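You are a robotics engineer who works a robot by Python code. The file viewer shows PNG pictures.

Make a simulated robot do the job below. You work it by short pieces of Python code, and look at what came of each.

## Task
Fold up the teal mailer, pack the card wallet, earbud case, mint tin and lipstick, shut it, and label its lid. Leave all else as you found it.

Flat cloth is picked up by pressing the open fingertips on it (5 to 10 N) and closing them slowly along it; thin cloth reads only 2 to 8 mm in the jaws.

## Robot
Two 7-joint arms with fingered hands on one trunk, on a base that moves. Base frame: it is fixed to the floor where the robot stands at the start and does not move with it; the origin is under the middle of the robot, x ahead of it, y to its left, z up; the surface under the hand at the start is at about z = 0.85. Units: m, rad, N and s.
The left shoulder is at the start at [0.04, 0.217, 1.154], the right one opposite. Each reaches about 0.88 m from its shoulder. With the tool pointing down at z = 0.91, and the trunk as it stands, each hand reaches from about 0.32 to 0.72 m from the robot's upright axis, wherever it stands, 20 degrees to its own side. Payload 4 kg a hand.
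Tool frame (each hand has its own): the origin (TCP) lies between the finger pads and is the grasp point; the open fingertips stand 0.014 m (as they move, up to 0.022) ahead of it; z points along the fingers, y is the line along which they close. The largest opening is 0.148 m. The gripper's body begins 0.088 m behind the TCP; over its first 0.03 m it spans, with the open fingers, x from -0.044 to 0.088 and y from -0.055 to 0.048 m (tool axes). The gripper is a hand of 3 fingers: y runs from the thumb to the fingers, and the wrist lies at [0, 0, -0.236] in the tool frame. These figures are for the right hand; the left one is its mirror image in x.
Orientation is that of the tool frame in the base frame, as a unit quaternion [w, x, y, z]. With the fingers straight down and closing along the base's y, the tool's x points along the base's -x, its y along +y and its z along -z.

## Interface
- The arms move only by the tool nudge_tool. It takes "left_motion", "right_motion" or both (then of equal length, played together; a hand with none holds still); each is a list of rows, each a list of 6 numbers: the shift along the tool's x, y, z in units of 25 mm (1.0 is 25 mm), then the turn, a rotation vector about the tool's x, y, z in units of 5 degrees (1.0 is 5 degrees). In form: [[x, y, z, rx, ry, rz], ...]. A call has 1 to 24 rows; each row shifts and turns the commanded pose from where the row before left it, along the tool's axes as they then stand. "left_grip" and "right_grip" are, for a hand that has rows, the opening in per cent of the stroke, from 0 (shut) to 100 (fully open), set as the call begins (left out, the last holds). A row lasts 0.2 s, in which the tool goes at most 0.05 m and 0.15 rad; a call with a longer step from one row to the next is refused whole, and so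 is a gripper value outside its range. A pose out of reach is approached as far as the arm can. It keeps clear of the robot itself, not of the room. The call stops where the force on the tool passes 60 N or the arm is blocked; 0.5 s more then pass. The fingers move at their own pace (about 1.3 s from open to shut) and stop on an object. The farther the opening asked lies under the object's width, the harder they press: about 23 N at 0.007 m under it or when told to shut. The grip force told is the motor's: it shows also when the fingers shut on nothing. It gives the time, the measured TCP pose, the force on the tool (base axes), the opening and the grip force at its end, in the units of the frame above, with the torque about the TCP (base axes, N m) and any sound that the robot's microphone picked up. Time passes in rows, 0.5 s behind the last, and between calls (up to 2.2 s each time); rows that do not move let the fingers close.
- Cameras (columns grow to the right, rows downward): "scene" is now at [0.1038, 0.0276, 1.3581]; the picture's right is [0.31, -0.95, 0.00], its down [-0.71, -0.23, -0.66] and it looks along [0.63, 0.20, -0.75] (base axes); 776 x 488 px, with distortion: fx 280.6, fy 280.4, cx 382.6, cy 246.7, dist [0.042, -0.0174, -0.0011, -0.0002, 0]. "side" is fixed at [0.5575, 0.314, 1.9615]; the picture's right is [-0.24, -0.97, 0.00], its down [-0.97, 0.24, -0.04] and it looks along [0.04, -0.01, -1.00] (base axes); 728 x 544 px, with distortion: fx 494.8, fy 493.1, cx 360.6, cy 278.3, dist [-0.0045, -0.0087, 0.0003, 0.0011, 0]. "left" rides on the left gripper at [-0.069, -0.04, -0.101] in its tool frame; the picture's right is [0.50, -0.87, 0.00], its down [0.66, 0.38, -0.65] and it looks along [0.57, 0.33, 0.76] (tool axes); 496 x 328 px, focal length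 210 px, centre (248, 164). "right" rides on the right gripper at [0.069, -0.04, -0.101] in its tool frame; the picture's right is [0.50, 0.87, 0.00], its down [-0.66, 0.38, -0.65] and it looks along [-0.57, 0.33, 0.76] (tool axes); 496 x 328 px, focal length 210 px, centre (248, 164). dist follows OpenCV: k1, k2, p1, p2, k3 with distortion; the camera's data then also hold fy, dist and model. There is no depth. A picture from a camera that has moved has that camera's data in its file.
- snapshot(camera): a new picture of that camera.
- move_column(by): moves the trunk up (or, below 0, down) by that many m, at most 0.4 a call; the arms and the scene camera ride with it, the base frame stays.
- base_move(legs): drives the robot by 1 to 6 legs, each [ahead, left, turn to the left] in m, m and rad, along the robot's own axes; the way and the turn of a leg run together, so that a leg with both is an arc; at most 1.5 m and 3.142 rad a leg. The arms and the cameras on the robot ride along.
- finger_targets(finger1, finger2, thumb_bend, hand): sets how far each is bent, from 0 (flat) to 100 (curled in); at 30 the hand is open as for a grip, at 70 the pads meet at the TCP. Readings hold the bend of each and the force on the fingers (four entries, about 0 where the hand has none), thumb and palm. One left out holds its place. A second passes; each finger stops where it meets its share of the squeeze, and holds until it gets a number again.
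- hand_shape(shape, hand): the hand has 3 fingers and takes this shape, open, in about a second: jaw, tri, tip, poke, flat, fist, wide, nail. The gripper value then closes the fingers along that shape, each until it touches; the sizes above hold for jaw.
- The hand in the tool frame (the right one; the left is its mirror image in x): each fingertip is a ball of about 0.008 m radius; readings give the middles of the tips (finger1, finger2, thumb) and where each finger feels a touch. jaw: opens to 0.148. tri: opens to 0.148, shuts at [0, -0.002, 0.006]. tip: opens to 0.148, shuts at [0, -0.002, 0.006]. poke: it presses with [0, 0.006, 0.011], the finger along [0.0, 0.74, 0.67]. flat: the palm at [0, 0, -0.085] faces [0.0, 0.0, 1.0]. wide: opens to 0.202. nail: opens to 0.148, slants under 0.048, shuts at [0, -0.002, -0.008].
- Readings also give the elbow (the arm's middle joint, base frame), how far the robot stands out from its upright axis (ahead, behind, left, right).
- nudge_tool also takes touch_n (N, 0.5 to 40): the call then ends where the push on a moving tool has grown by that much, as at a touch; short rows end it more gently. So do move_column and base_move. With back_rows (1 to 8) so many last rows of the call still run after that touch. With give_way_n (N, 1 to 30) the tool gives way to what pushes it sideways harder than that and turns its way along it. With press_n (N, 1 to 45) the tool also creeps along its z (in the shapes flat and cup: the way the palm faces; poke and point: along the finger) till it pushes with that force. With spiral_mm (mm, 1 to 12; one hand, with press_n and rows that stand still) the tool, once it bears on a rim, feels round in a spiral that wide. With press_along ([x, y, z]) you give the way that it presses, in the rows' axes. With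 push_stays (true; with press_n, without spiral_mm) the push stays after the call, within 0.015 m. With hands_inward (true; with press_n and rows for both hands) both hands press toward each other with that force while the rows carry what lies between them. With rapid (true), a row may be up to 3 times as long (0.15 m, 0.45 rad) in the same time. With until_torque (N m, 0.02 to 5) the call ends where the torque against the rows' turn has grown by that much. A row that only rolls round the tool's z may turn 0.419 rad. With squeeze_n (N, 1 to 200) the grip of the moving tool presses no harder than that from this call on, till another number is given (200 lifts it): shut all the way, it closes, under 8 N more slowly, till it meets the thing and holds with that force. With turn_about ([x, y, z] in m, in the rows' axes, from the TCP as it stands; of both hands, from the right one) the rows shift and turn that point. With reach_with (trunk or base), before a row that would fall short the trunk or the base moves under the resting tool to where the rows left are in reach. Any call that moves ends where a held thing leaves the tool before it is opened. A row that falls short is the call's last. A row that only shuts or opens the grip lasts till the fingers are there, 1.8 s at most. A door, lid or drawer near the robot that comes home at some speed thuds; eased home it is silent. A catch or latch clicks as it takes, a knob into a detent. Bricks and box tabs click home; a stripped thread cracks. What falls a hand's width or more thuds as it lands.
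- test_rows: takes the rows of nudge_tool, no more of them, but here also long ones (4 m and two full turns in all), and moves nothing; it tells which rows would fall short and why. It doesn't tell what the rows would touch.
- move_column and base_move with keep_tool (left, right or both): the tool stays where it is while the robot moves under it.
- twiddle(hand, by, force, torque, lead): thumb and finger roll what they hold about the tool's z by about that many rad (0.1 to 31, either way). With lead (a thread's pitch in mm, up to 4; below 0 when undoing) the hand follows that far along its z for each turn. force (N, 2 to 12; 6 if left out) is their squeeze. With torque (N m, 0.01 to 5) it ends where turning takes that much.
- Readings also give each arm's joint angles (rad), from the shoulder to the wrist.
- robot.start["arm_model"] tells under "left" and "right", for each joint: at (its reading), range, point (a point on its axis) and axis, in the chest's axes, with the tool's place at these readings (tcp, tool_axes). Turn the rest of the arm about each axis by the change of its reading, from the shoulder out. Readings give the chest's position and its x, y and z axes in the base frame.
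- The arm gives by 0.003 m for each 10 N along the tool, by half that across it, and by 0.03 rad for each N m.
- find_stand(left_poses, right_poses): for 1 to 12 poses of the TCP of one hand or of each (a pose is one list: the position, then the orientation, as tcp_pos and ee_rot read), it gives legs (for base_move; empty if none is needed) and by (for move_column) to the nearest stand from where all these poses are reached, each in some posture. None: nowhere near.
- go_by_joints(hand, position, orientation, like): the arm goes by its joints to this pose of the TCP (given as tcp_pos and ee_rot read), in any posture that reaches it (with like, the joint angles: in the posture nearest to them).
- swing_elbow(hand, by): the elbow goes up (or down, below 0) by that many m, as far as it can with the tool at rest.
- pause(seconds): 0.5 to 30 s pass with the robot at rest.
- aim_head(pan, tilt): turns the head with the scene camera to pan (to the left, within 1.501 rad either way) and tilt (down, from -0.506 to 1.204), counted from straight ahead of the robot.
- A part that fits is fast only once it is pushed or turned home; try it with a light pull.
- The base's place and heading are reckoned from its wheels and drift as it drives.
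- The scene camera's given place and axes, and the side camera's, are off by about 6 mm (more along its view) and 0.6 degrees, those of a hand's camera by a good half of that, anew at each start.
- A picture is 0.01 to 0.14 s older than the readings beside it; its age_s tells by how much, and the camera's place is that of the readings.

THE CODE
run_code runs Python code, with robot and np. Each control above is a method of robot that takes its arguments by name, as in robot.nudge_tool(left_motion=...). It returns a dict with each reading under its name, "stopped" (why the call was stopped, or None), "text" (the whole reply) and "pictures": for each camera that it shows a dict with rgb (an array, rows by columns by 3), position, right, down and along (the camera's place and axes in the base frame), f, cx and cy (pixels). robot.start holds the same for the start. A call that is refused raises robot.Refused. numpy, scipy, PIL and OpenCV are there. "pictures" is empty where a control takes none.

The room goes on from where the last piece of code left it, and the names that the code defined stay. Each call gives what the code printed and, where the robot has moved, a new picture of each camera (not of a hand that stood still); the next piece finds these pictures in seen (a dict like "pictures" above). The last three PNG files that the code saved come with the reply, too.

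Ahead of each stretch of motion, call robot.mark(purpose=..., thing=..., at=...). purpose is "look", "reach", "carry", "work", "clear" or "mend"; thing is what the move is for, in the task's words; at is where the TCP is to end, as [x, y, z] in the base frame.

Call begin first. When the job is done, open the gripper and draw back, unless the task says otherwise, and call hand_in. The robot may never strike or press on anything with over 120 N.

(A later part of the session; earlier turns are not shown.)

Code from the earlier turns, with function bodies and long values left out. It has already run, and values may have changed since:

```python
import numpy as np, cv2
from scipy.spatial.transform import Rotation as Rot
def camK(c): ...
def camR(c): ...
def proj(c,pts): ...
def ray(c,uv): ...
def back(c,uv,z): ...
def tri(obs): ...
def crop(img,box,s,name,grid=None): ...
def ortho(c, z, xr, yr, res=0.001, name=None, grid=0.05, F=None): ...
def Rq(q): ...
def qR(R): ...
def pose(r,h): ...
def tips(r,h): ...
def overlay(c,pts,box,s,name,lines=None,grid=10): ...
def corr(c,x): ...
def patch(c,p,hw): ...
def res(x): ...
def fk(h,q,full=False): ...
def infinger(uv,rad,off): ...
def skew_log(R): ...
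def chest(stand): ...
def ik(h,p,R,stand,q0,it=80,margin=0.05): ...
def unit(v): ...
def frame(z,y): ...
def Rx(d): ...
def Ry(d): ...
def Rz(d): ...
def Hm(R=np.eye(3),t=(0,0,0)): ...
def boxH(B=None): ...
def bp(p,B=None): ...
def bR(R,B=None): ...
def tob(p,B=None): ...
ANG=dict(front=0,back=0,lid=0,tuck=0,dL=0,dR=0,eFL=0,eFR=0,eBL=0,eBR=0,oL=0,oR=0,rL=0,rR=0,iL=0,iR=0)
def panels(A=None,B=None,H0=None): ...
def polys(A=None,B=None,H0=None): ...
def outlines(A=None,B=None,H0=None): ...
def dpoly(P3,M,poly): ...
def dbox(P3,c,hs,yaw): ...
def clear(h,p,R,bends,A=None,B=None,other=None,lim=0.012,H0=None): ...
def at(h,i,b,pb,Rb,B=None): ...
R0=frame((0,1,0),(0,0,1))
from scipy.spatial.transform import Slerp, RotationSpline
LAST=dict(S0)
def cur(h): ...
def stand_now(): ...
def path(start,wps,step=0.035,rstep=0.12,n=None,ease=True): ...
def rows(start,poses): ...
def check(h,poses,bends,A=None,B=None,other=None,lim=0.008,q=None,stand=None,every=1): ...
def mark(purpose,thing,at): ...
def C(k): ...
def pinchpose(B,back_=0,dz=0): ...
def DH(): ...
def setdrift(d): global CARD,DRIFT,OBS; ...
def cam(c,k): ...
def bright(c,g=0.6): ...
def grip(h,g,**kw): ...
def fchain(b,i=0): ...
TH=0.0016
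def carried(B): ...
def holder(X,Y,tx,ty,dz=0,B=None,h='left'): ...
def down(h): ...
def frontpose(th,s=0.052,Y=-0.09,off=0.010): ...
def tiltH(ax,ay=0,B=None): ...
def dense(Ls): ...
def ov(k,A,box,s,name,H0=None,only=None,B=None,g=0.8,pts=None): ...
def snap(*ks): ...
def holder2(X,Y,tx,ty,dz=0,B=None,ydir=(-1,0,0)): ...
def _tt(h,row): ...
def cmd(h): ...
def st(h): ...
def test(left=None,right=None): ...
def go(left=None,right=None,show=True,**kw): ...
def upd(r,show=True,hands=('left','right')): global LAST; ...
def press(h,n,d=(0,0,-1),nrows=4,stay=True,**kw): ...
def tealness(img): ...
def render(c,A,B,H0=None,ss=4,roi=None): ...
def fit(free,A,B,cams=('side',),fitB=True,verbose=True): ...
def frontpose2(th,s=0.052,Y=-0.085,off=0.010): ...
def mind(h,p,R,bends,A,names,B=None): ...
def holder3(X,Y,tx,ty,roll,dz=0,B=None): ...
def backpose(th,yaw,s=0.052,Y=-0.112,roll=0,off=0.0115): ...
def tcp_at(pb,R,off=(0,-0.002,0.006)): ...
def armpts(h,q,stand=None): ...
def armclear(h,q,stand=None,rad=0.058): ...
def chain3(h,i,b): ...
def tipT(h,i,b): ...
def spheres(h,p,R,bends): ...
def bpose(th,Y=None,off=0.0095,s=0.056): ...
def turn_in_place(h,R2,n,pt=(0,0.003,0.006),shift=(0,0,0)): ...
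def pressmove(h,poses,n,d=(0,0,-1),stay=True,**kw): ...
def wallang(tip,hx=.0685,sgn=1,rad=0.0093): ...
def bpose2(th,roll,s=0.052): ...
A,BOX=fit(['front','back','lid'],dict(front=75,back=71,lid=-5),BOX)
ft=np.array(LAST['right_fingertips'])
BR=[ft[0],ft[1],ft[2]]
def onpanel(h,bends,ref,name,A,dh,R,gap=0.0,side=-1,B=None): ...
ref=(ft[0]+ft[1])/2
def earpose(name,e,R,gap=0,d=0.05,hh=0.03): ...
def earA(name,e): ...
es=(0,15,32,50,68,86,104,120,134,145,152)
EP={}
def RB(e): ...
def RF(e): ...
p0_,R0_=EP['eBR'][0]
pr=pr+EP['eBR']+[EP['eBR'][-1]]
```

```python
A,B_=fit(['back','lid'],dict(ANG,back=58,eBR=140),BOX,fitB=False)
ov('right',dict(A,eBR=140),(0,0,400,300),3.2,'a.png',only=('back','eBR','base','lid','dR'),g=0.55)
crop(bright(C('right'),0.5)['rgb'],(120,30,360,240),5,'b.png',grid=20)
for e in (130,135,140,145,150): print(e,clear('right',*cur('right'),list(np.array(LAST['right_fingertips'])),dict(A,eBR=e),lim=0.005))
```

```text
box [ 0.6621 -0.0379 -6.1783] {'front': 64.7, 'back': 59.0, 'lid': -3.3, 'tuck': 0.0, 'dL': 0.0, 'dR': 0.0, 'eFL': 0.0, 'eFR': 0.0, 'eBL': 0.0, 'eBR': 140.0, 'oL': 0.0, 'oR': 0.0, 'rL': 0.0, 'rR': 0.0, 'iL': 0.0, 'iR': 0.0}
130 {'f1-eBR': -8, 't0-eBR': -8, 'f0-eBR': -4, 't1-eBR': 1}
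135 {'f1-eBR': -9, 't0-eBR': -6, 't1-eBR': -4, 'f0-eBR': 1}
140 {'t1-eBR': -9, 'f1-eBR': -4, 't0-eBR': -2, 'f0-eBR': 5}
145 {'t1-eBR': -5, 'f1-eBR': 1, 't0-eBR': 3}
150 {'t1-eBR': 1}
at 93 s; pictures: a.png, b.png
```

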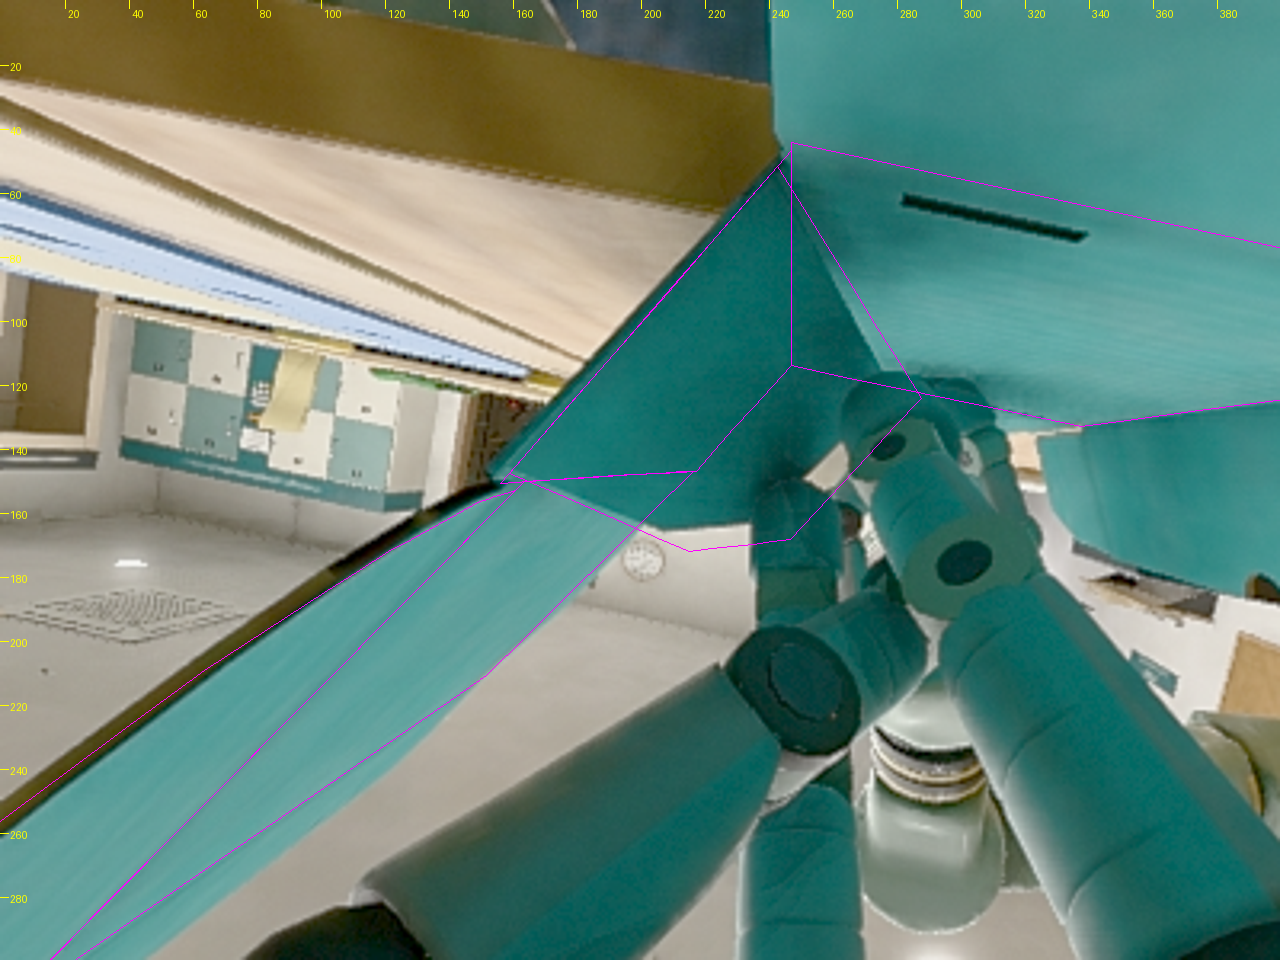

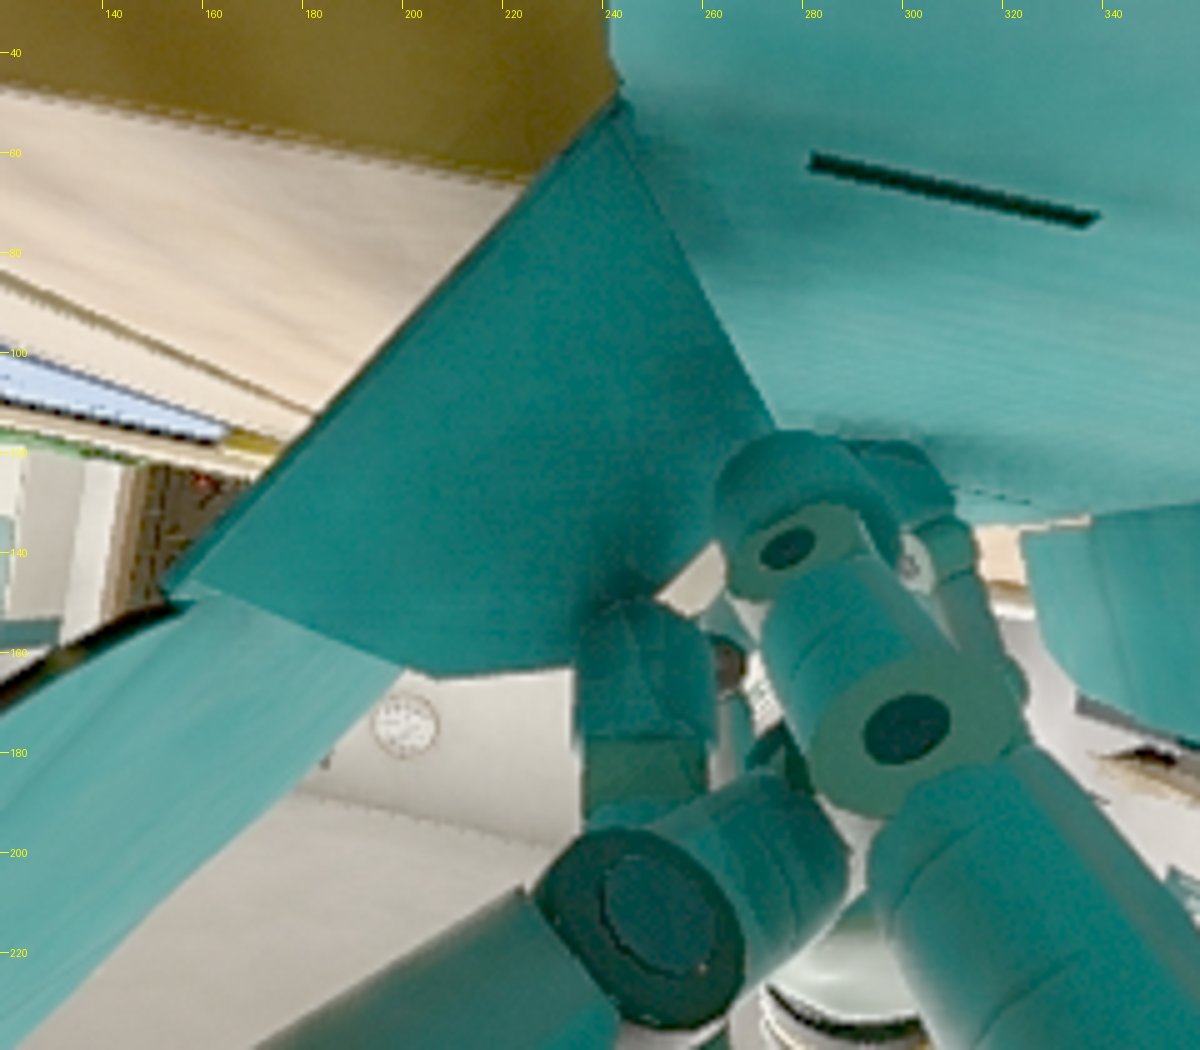

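```python
ft=np.array(LAST['right_fingertips']); BR=[ft[0],ft[1],ft[2]]
def Rwall(th): return bR(Ry(-th)@Rz(np.interp(th,[55,90],[0,-14]))@R0)
def wallpose(th,gap=0,Y=-0.066,s=0.042): 
    return onpanel('right',BR,ref,'back',dict(back=th),(s,Y),bR(Rx(-20)@R0@Rz(-np.interp(th,[55,90],[58,72]))),gap)
rel=[earpose('eBR',e,RB(e),d=0.05,hh=0.031) for e in (140,122,102,84,68)]
pB=wallpose(57,gap=0.006); Yb=bR(np.eye(3))[:,1]; Xb=bR(np.eye(3))[:,0]
w=[(rel[-1][0]+0.018*Xb-0.018*Yb,rel[-1][1]),(pB[0]-0.078*Yb,pB[1]),pB]
ths=(62,70,78,85,90,92)
sq=[wallpose(th) for th in ths]
pr=rel+path(rel[-1],w,step=0.028,ease=False)
print(len(pr)); check('right',pr[5:],BR,A=dict(back=60,eBR=85),lim=0.004)
check('right',sq,BR,A=lambda i:dict(back=ths[i],eBR=85),lim=0.004)
print(test(right=pr+sq))
```

```text
12
6 [ 0.789 -0.133  0.862] ik 0.000 [ 0.97  0.55 -0.77  1.16 -1.54  1.06  0.78] {'t0-table': -2}
0 [ 0.783 -0.132  0.871] ik 0.000  {'t2-back': 0, 'f2-back': 4}
1 [ 0.779 -0.131  0.879] ik 0.000  {'t2-back': 0, 'f2-back': 4}
2 [ 0.774 -0.131  0.886] ik 0.000  {'t2-back': 0, 'f2-back': 4}
3 [ 0.768 -0.13   0.892] ik 0.000  {'t2-back': 0, 't2-lid': 4}
4 [ 0.764 -0.129  0.895] ik 0.000  {'t2-back': 0, 't2-lid': 3}
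5 [ 0.762 -0.129  0.896] ik 0.000 [ 0.96  0.6  -0.77  1.36 -1.62  1.02  0.77] {'t2-back': 0, 't2-lid': 2}
True
at 93 s; pictures: scene, side
```

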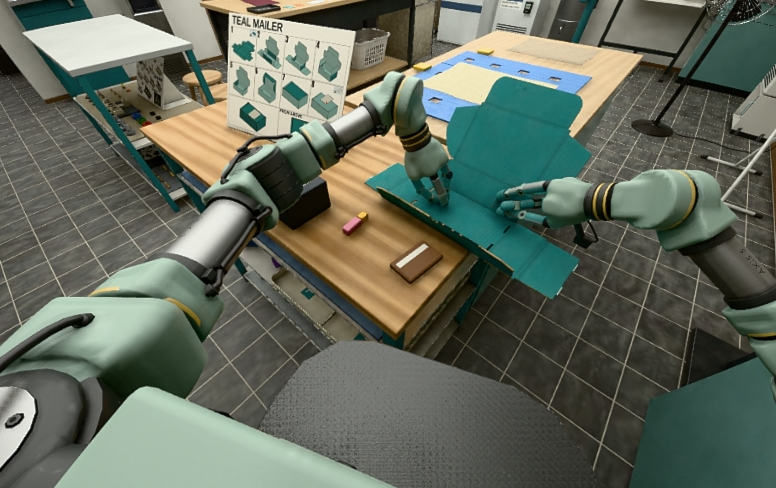

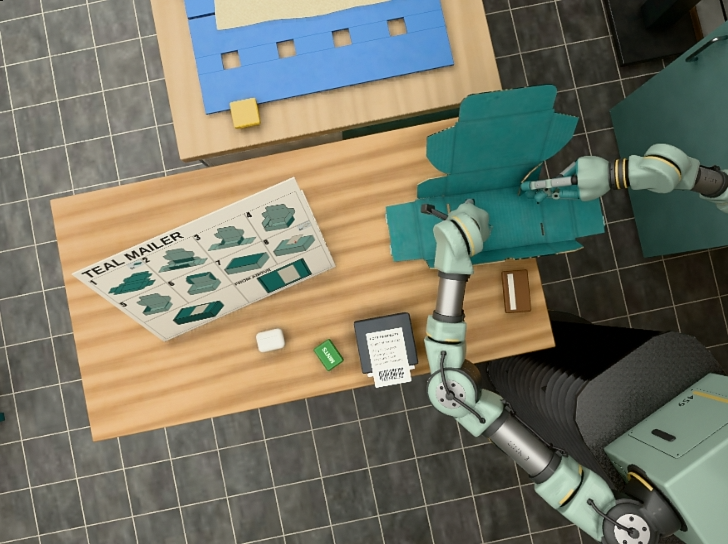

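```python
pB=wallpose(57,gap=0.006,s=0.058)
w=[(rel[-1][0]+0.018*Xb-0.018*Yb,rel[-1][1]),(pB[0]-0.078*Yb,pB[1]),pB]
sq=[wallpose(th,s=np.interp(th,[60,85],[0.056,0.044])) for th in ths]
pr=rel+path(rel[-1],w,step=0.026,ease=False)
check('right',pr[5:],BR,A=dict(back=60,eBR=85),lim=0.003)
mark('work','back wall of the teal mailer',sq[-1][0])
r=go(right=pr+sq)
snap('side'); A,B_=fit(['back','lid','eBR'],dict(ANG,back=88,eBR=85),BOX,fitB=False)
```

```text
7 [ 0.798 -0.134  0.875] ik 0.000 [ 1.    0.54 -0.77  1.12 -1.54  1.09  0.77] {}
t 97.3 stopped: None
  ( left [0.6759, 0.0174, 0.8657] F [-1.7, 4.9, 21.8] )
  right p [0.7608, -0.1303, 0.9002] F [3.5, -3.2, -0.1] T [-0.1, -0.15, 0.5] gap 0.1422 bend [59.0, 62.0, 76.0] ff [0.6, 0.0, 0.0, 0.0, 0.1, 0.0] q [ 0.98  0.61 -0.78  1.37 -1.61  1.03  0.76]
   right miss mm [-1.2 -1.2  1.8] deg [-0.3 -0.6  0.6] elbow [0.5343, -0.5375, 0.9252]
box [ 0.6621 -0.0379 -6.1783] {'front': 64.7, 'back': 86.5, 'lid': -6.3, 'tuck': 0.0, 'dL': 0.0, 'dR': 0.0, 'eFL': 0.0, 'eFR': 0.0, 'eBL': 0.0, 'eBR': 43.2, 'oL': 0.0, 'oR': 0.0, 'rL': 0.0, 'rR': 0.0, 'iL': 0.0, 'iR': 0.0}
at 97 s; pictures: scene, right, side
```

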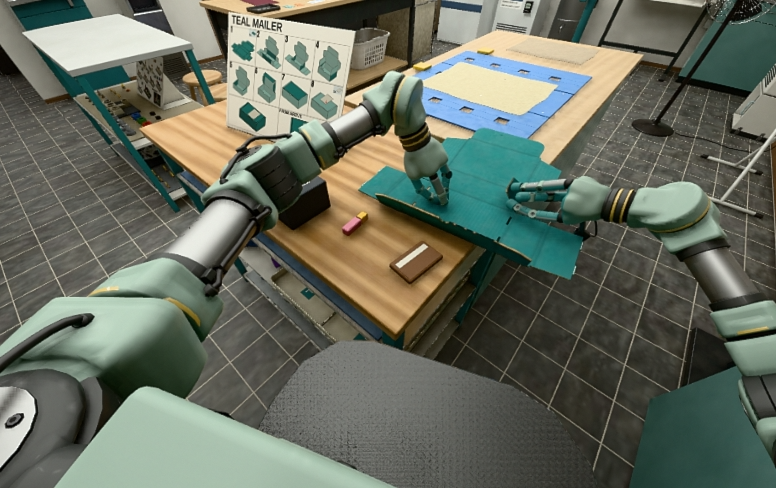

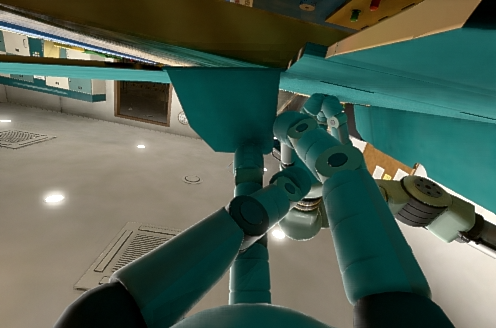

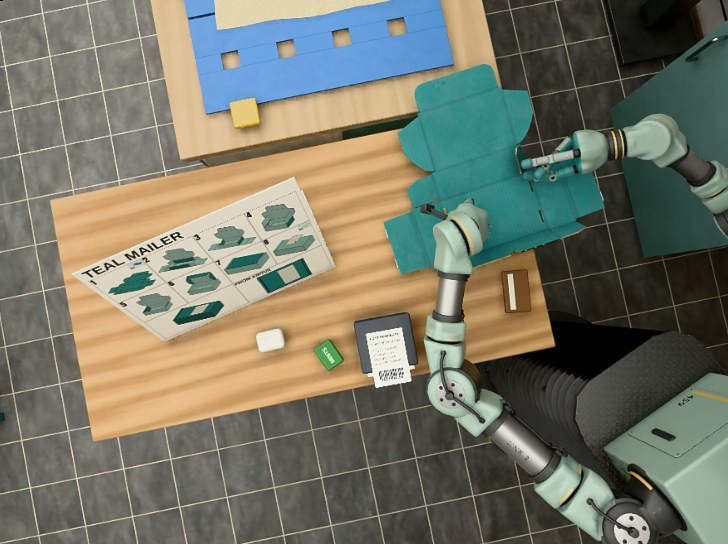

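```python
snap('left')
A0=dict(ANG,back=3,lid=0,eBR=90,oR=0)
A,B_=fit(['back','front','oR'],A0,[0.675,-0.03,4.0])
ov('side',A,(370,50,660,300),4.2,'a.png',B=B_); ov('scene',A,(340,110,640,300),4.2,'b.png',B=B_)
ov('right',A,(0,0,496,328),2.7,'c.png',B=B_,g=0.55)
ft=np.array(LAST['right_fingertips']); BR=list(ft)
print(tob(tips(LAST,'right'),B_),clear('right',*cur('right'),BR,A,B_,lim=0.02))
p,R=cur('right'); print('cam',tob(p+R@np.array([.069,-.04,-.101]),B_))
```

```text
box [ 0.6729 -0.0373  4.272 ] {'front': 64.8, 'back': 9.2, 'lid': 0.0, 'tuck': 0.0, 'dL': 0.0, 'dR': 0.0, 'eFL': 0.0, 'eFR': 0.0, 'eBL': 0.0, 'eBR': 90.0, 'oL': 0.0, 'oR': 2.6, 'rL': 0.0, 'rR': 0.0, 'iL': 0.0, 'iR': 0.0}
[[ 0.062  -0.0876  0.0329]
 [ 0.0817 -0.0817  0.0569]
 [ 0.0464 -0.1008  0.0624]] {'f1-eBR': -5, 'cam-iR': -5, 'f0-eBR': -2, 'f2-eBR': 2, 't2-eBR': 6, 't0-eBR': 8, 't1-eBR': 14}
cam [[ 0.0767 -0.2222  0.0112]]
at 97 s; pictures: a.png, b.png, c.png
```

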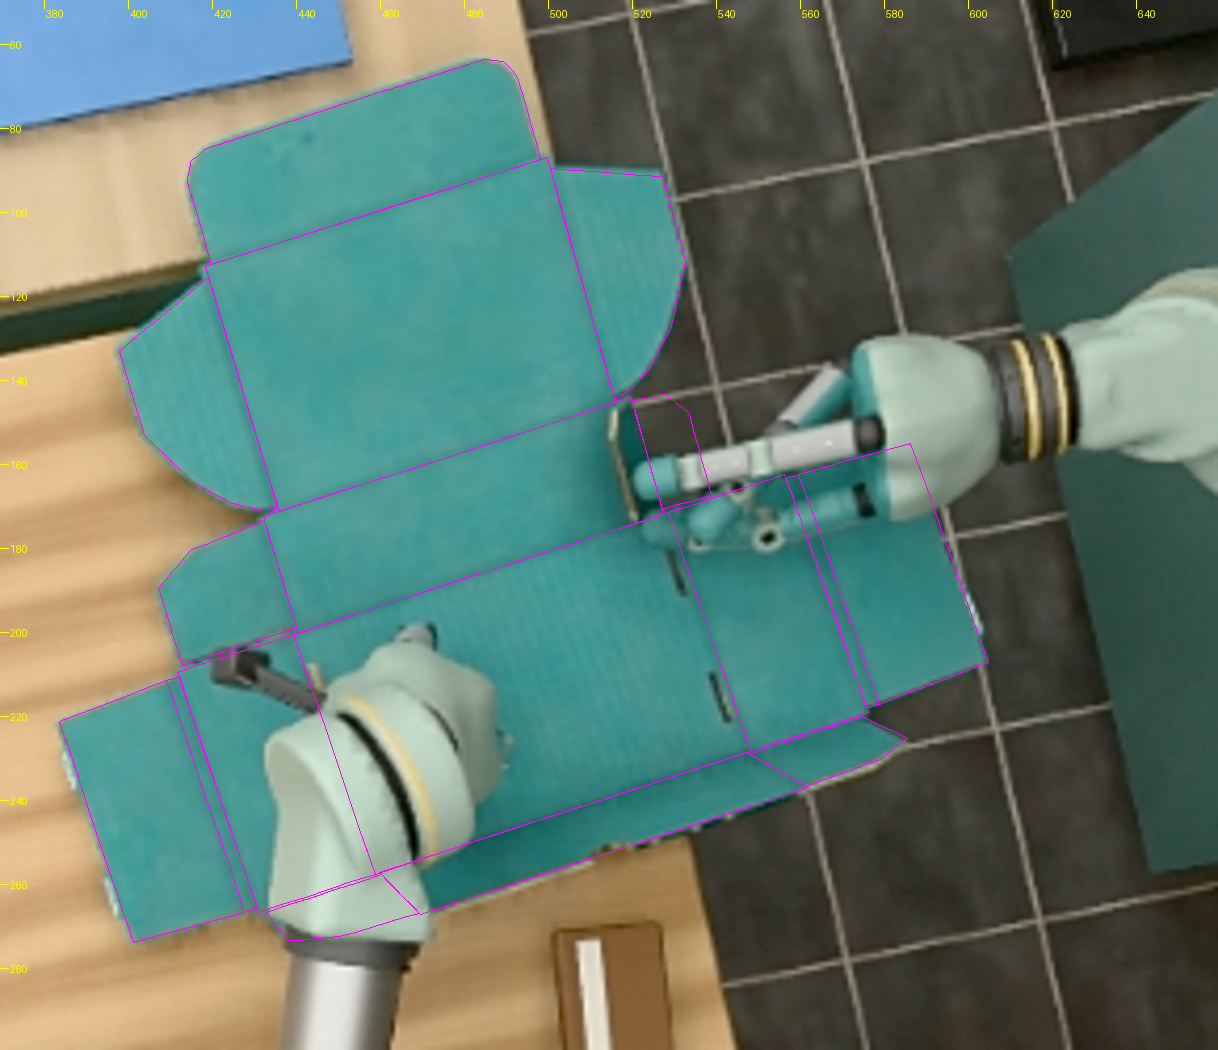

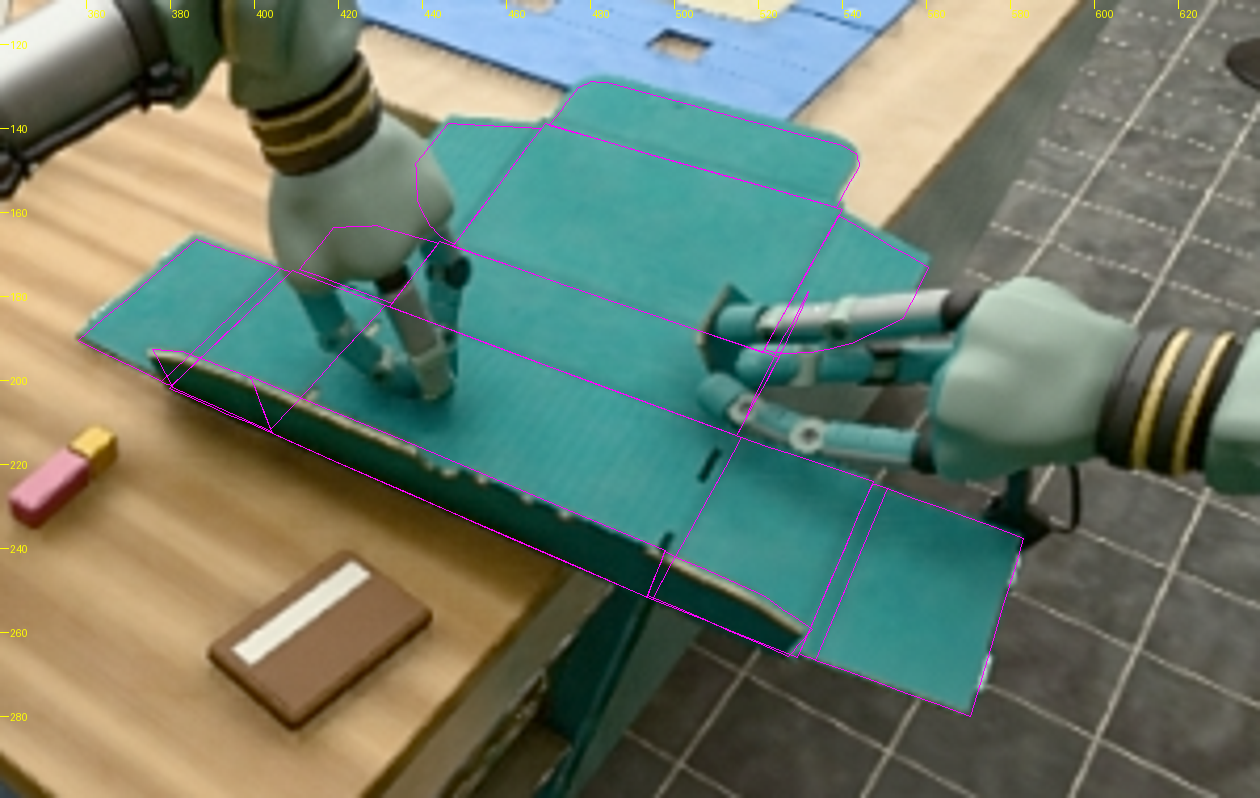

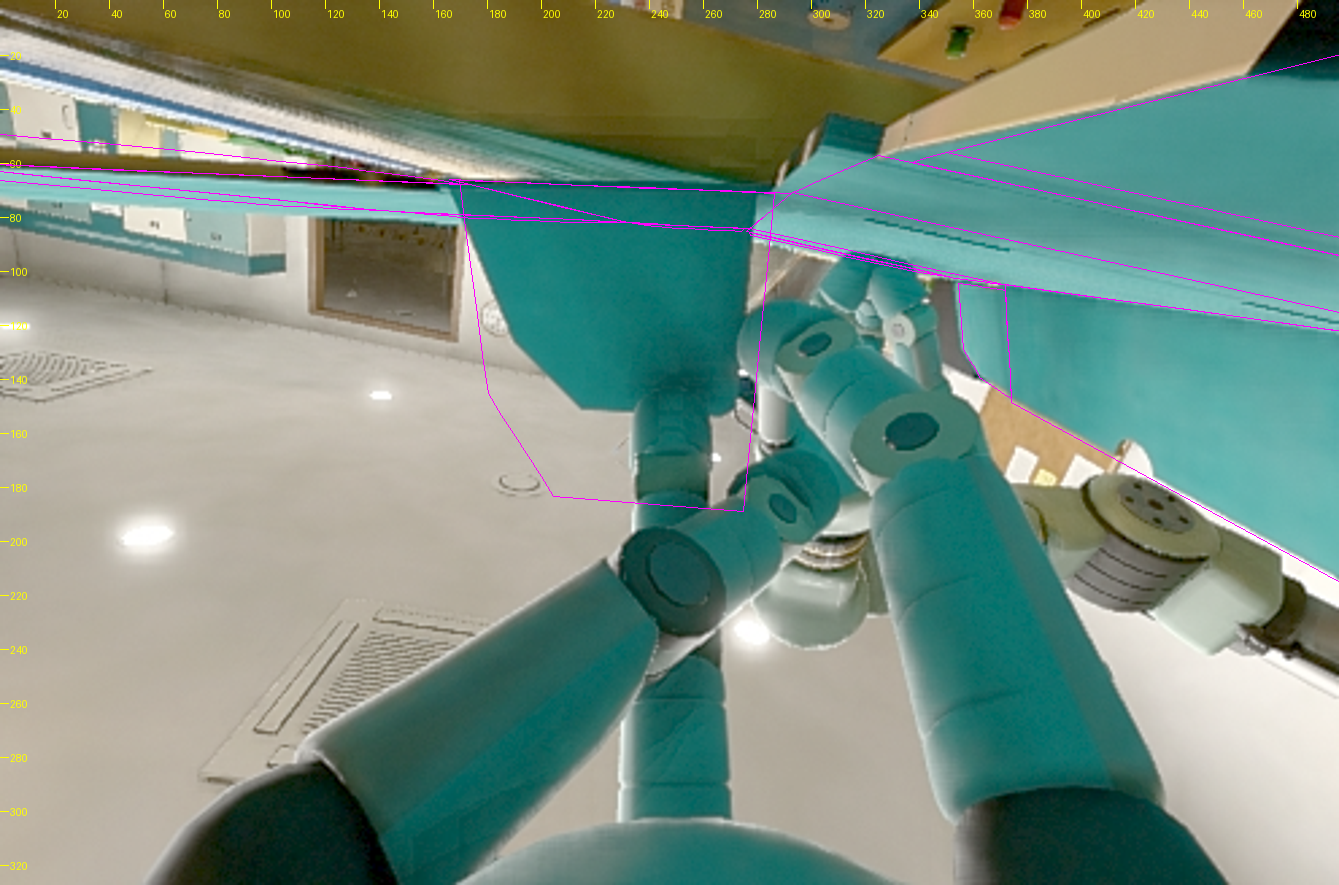

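```python
BOX=B_
Xb,Yb=bR(np.eye(3))[:,0],bR(np.eye(3))[:,1]
p,R=st('right')
pr=path(st('right'),[(p+0.012*Xb-0.012*Yb+[0,0,0.004],R),(p+0.016*Xb-0.075*Yb+[0,0,0.012],R)],n=6)
mark('mend','back wall of the teal mailer',pr[-1][0])
r=go(right=pr)
snap('side','right')
A,B_=fit(['back','front','oR','lid'],dict(ANG,back=15,lid=0,eBR=80),BOX)
ov('right',A,(0,0,496,328),2.7,'c.png',B=B_,g=0.55)
```

```text
t 99.1 stopped: None
  ( left [0.676, 0.0173, 0.8657] F [-0.1, 4.6, 22.2] )
  right p [0.7834, -0.2044, 0.9104] F [-0.1, 0.5, 0.2] T [-0.04, 0.03, -0.02] gap 0.0 bend [60.0, 60.0, 76.0] ff [0.0, 0.1, 0.1, 0.0, 0.1, 0.0] q [ 0.97  0.73 -0.72  1.31 -1.5   1.15  0.6 ]
   right miss mm [-0.  -1.3  0.2] deg [-0.1 -0.2 -0.1] elbow [0.5263, -0.5728, 0.9367]
box [ 0.6743 -0.038   4.6629] {'front': 63.7, 'back': 12.7, 'lid': -8.0, 'tuck': 0.0, 'dL': 0.0, 'dR': 0.0, 'eFL': 0.0, 'eFR': 0.0, 'eBL': 0.0, 'eBR': 80.0, 'oL': 0.0, 'oR': 1.1, 'rL': 0.0, 'rR': 0.0, 'iL': 0.0, 'iR': 0.0}
at 99 s; pictures: scene, right, side, c.png
```

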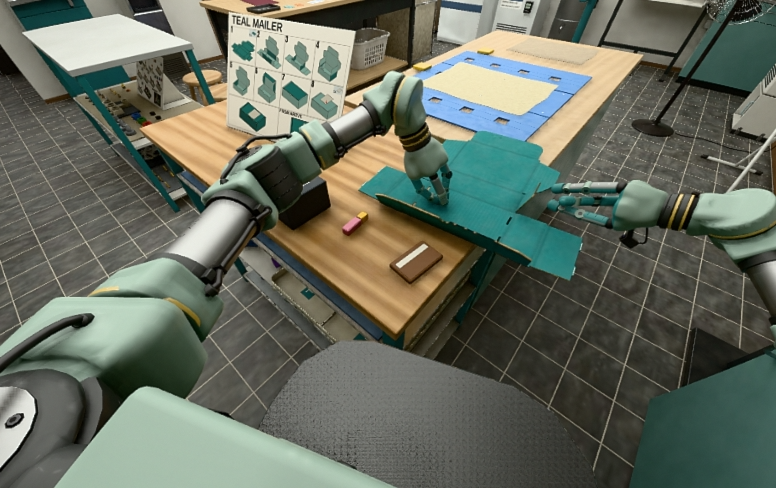

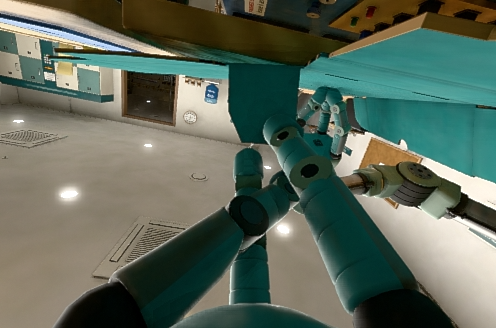

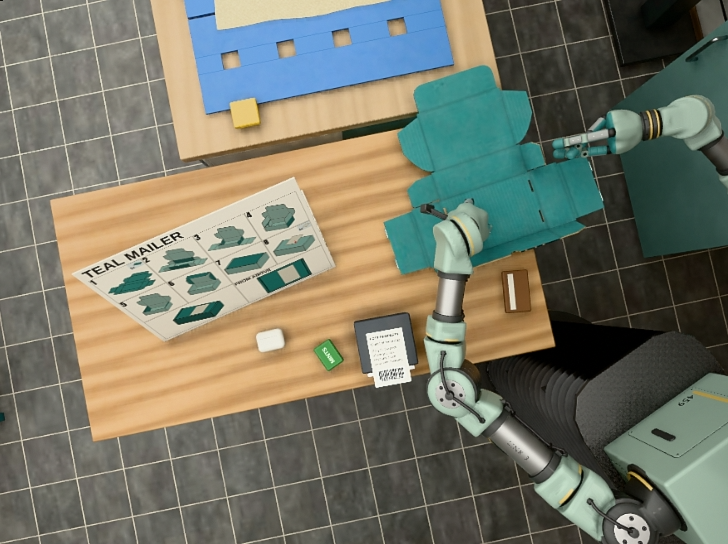

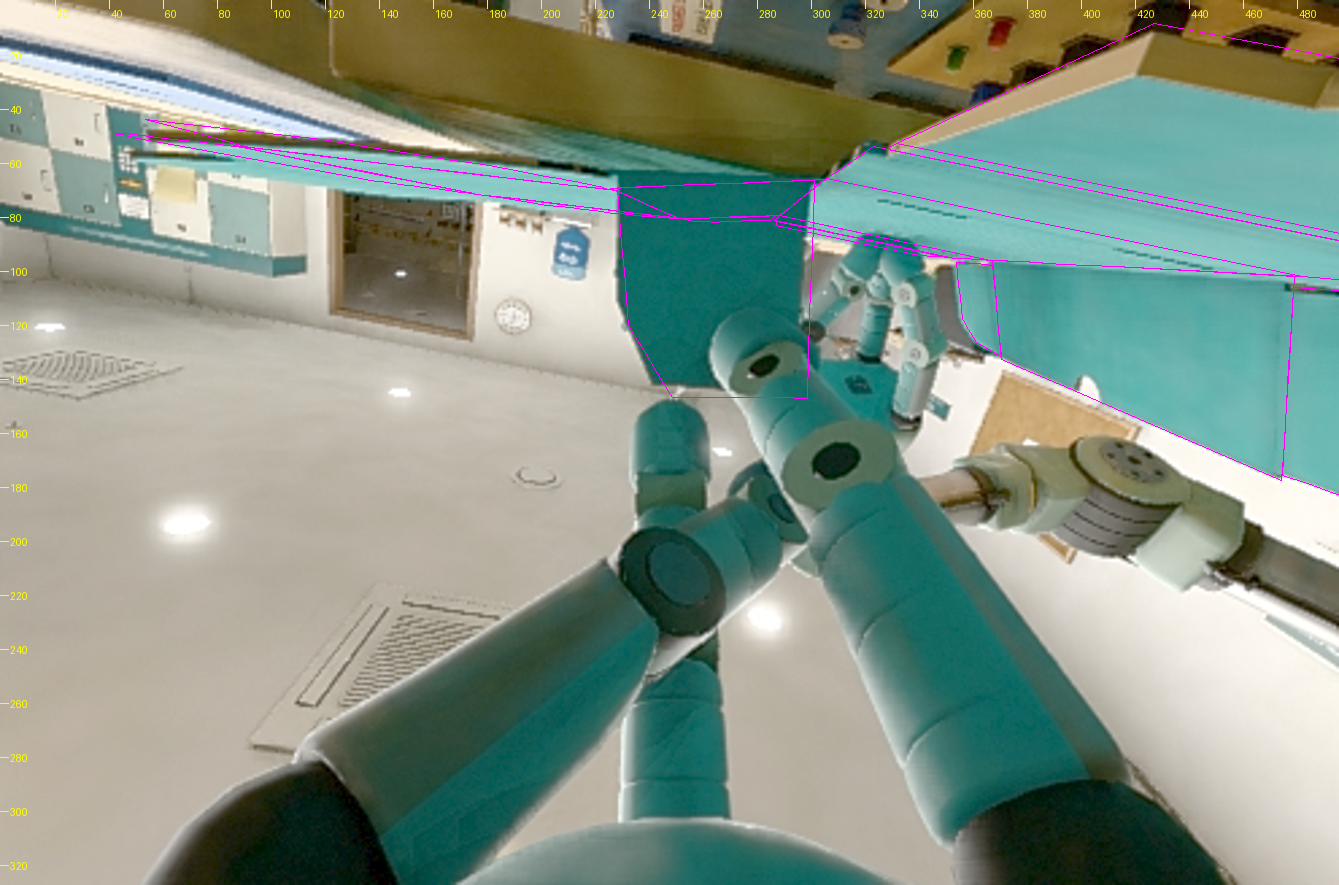

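```python
BOX=B_; ANG.update(front=64,back=9.5,lid=-4,eBR=83)
_sph0=spheres
def spheres(h,p,R,bends):
    S,N=_sph0(h,p,R,bends); i=np.where(N=='cam')[0]; S[i[0],3]=0.021; S[i[1],3]=0.014; return S,N
def fine(start,poses,k=3):
    out=[]; W=[start]+list(poses)
    for (p0,R0_),(p1,R1) in zip(W[:-1],W[1:]):
        sl=Slerp([0,1],Rot.from_matrix([R0_,R1]))
        for t in np.arange(1,k+1)/k: out.append((p0+(p1-p0)*t,sl(t).as_matrix()))
    return out
def worst(h,poses,bends,A=None,other=None,lim=0.012,start=None,k=3,B=None):
    W={}
    for i,(p,R) in enumerate(fine(start or st(h),poses,k)):
        for kk,v in clear(h,p,R,bends,A((i+1)/k-1) if callable(A) else A,B,other,lim).items():
            if v<W.get(kk,(99,))[0]: W[kk]=(v,i//k)
    return dict(sorted(W.items(),key=lambda kv:kv[1][0]))
BR=list(np.array(LAST['right_fingertips']))
def lift2(th,off=0.0095,Y=-0.122,s=0.10):
    Rw=Ry(-(th-2)); pb=np.array([.0685,Y,0.001])+Rw@np.array([s,0,-off])
    return at('right',2,BR[2],pb,Ry(-np.interp(th,[10,92],[8,75]))@Rz(-np.interp(th,[20,90],[22,6]))@Rx(2)@R0)
ths=(9,15,24,34,44,54,63,72,80,86,90,93)
arcb=[lift2(th) for th in ths]
p,R=st('right'); pa=lift2(9,off=0.022,Y=-0.185); pb0=lift2(9,off=0.02)
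Rm=Slerp([0,1],Rot.from_matrix([R,pa[1]]))(0.45).as_matrix()
pr=path(st('right'),[(pa[0]+[0.0,-0.012,0.012],Rm),pa,pb0],step=0.028); print(len(pr))
print(worst('right',pr,BR))
print(worst('right',arcb,BR,A=lambda i:dict(back=np.interp(i,range(len(ths)),ths)),start=pb0,other=('left',*cur('left'),[70]*3)))
print(test(right=pr),test(right=[pb0]+arcb))
```

```text
15
{'t0-table': (-8, 14), 'f0-table': (-2, 14), 't1-table': (-1, 14), 'f1-table': (6, 14)}
{'t0-table': (-8, 0), 'f0-table': (-2, 0), 't1-table': (-1, 0), 't2-dR': (1, 0), 'f1-table': (6, 0), 'f2-dR': (6, 0)}
right hand would fall short: row 5, 6, 8 (row 5: the arm is stretched; short by 0.015 m and 0.105 rad; the last pose is in reach with the trunk moved by -0.05 m; with reach_with the robot looks for a place from which the rows are in reach)
right fingertips at the last pose, as now bent (base frame): [[0.854, -0.116, 0.822], [0.881, -0.125, 0.822], [0.855, -0.146, 0.843]]
right hand would fall short: row 1, 2, 3, 4, 5, 6, 7, 8, 9 (row 1: the arm is stretched; short by 0.016 m and 0.122 rad; another posture of the arm reaches the last pose; with reach_with the robot looks for a place from which the rows are in reach)
right fingertips at the last pose, as now bent (base frame): [[0.776, -0.124, 0.938], [0.788, -0.126, 0.964], [0.761, -0.153, 0.953]]
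False False
at 99 s; pictures: scene, side
```

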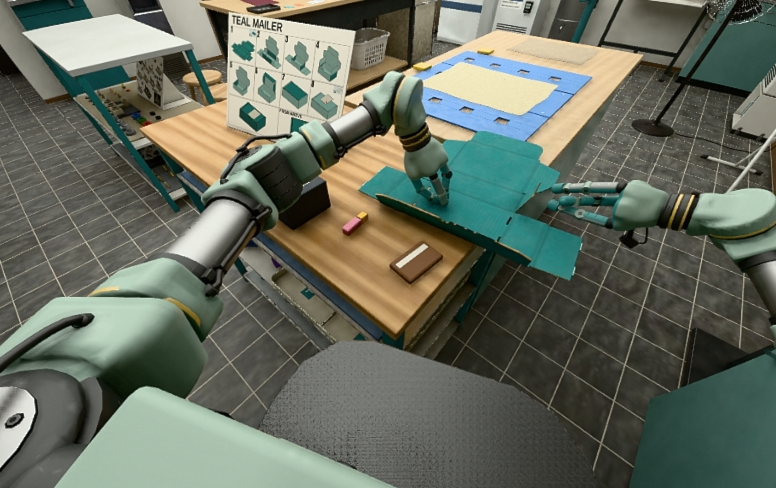

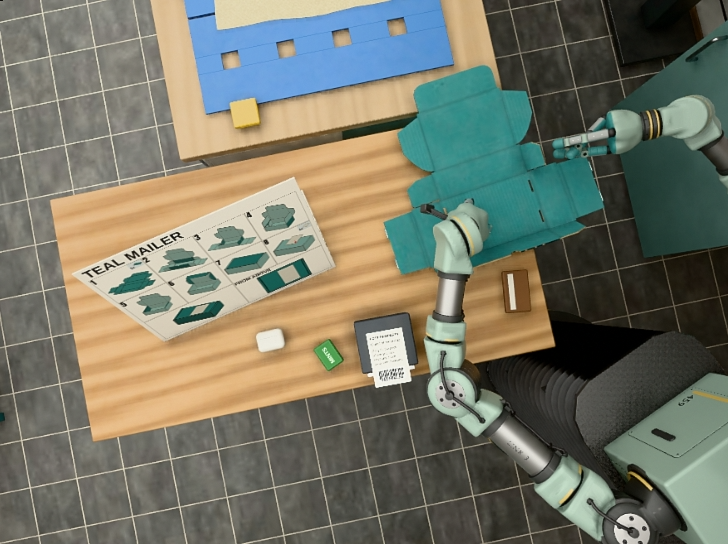

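```python
def edgepose(h,bends,name,A,R,d=0.033,gap=0.0,fi=0,back_=0.016):
    sg={'eBR':1,'eFR':-1,'eBL':-1,'eFL':1}[name]; M,poly=panels(A)[name]
    Cn=chain3(h,fi,bends[fi]); u=unit(Cn[-1]-Cn[-2]); pt=Cn[-1]-u*back_
    hh=0.063-0.003*d/0.042
    n=M[:3,1]*sg; c=M[:3,3]+M[:3,0]*d+n*hh; ax=R@u
    k=np.sqrt(max(1e-3,1-(n@ax)**2))
    return c+n*(0.0092/k+gap)-R@pt,R
def RL(th): return bR(Rz(-np.interp(th,[10,90],[18,8]))@Rx(-np.interp(th,[10,90],[20,16]))@R0@Rz(-np.interp(th,[10,90],[30,85])))
ths=(9.5,16,25,35,45,55,64,72,79,85,89,91)
arcb=[edgepose('right',BR,'eBR',dict(back=th),RL(th)) for th in ths]
pb0=edgepose('right',BR,'eBR',dict(back=9.5),RL(9.5),gap=0.01)
Xb,Yb=bR(np.eye(3))[:,0],bR(np.eye(3))[:,1]
pr=path(st('right'),[(pb0[0]-0.055*Yb+[0,0,0.005],pb0[1]),pb0],step=0.028); print(len(pr))
print(worst('right',pr,BR))
print(worst('right',arcb,BR,A=lambda i:dict(back=np.interp(i,range(len(ths)),ths)),start=pb0,other=('left',*cur('left'),[70]*3)))
print(test(right=pr),test(right=[pb0]+arcb))
for th,(p,R) in list(zip(ths,arcb))[::3]: print(th,np.round(tob(p+np.array(BR)@R.T),3).tolist(),clear('right',p,R,BR,dict(back=th),lim=0.006))
```

```text
11
{'cam-iR': (-1, 10), 'f0-eBR': (8, 10)}
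{'cam-iR': (-10, 0), 'f0-eBR': (-1, 5), 't0-eBR': (7, 5)}
True True
9.5 [[0.14, -0.095, 0.04], [0.166, -0.1, 0.05], [0.134, -0.11, 0.073]] {'cam-iR': -10, 'f0-eBR': 0}
35 [[0.114, -0.094, 0.064], [0.136, -0.094, 0.081], [0.101, -0.109, 0.095]] {'f0-eBR': 0}
64 [[0.075, -0.094, 0.075], [0.09, -0.089, 0.098], [0.055, -0.11, 0.102]] {'f0-eBR': 0}
85 [[0.046, -0.093, 0.071], [0.055, -0.087, 0.097], [0.022, -0.111, 0.093]] {'f0-eBR': 0}
at 99 s; pictures: scene, side
```

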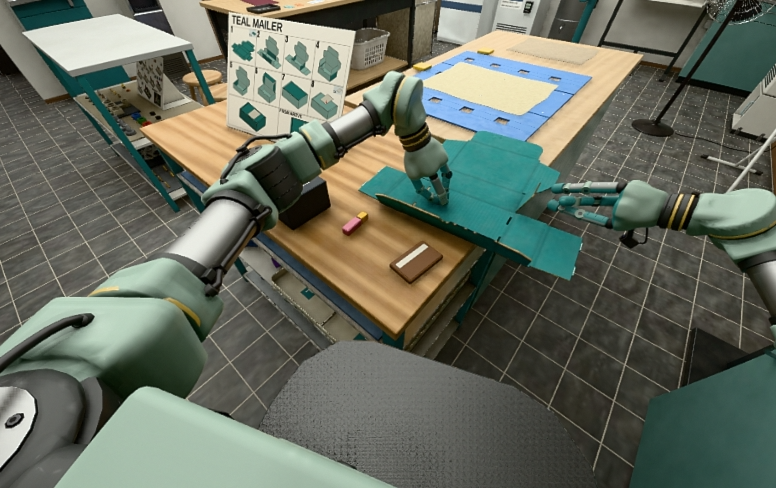

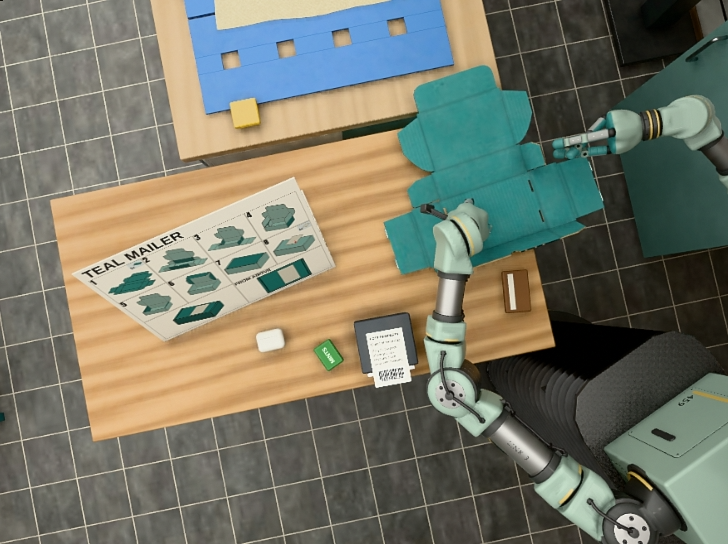

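```python
def RL(th): return bR(Rz(-np.interp(th,[10,90],[10,6]))@Rx(-np.interp(th,[10,45,90],[33,24,15]))@R0@Rz(-np.interp(th,[10,90],[35,85])))
arcb=[edgepose('right',BR,'eBR',dict(back=th),RL(th)) for th in ths]
pb0=edgepose('right',BR,'eBR',dict(back=9.5),RL(9.5),gap=0.009)
pr=path(st('right'),[(pb0[0]-0.055*Yb+[0,0,0.012],pb0[1]),pb0],step=0.028); print(len(pr))
print(worst('right',pr,BR))
print(worst('right',arcb,BR,A=lambda i:dict(back=np.interp(i,range(len(ths)),ths)),start=pb0,other=('left',*cur('left'),[70]*3)))
if test(right=pr) and test(right=[pb0]+arcb):
    mark('mend','back wall of the teal mailer',arcb[-1][0])
    r=go(right=pr); snap('right')
    ov('right',{},(0,0,496,328),2.7,'c.png',g=0.55)
```

```text
10
{'f0-eBR': (8, 9)}
{'f0-eBR': (-1, 3), 't0-eBR': (7, 1)}
t 102.4 stopped: None
  ( left [0.676, 0.0173, 0.8657] F [-0.2, 4.5, 21.7] )
  right p [0.845, -0.1377, 0.8936] F [-0.2, 0.2, 0.4] T [-0.03, 0.02, -0.02] gap 0.0 bend [60.0, 60.0, 76.0] ff [0.0, 0.1, 0.1, 0.1, 0.0, 0.0] q [ 1.3   0.44 -0.96  0.74 -1.64  1.34  1.07]
   right miss mm [ 1.5 -0.6 -1.6] deg [-0.   0.1  0. ] elbow [0.5725, -0.4554, 1.0067]
at 102 s; pictures: scene, right, side, c.png
```

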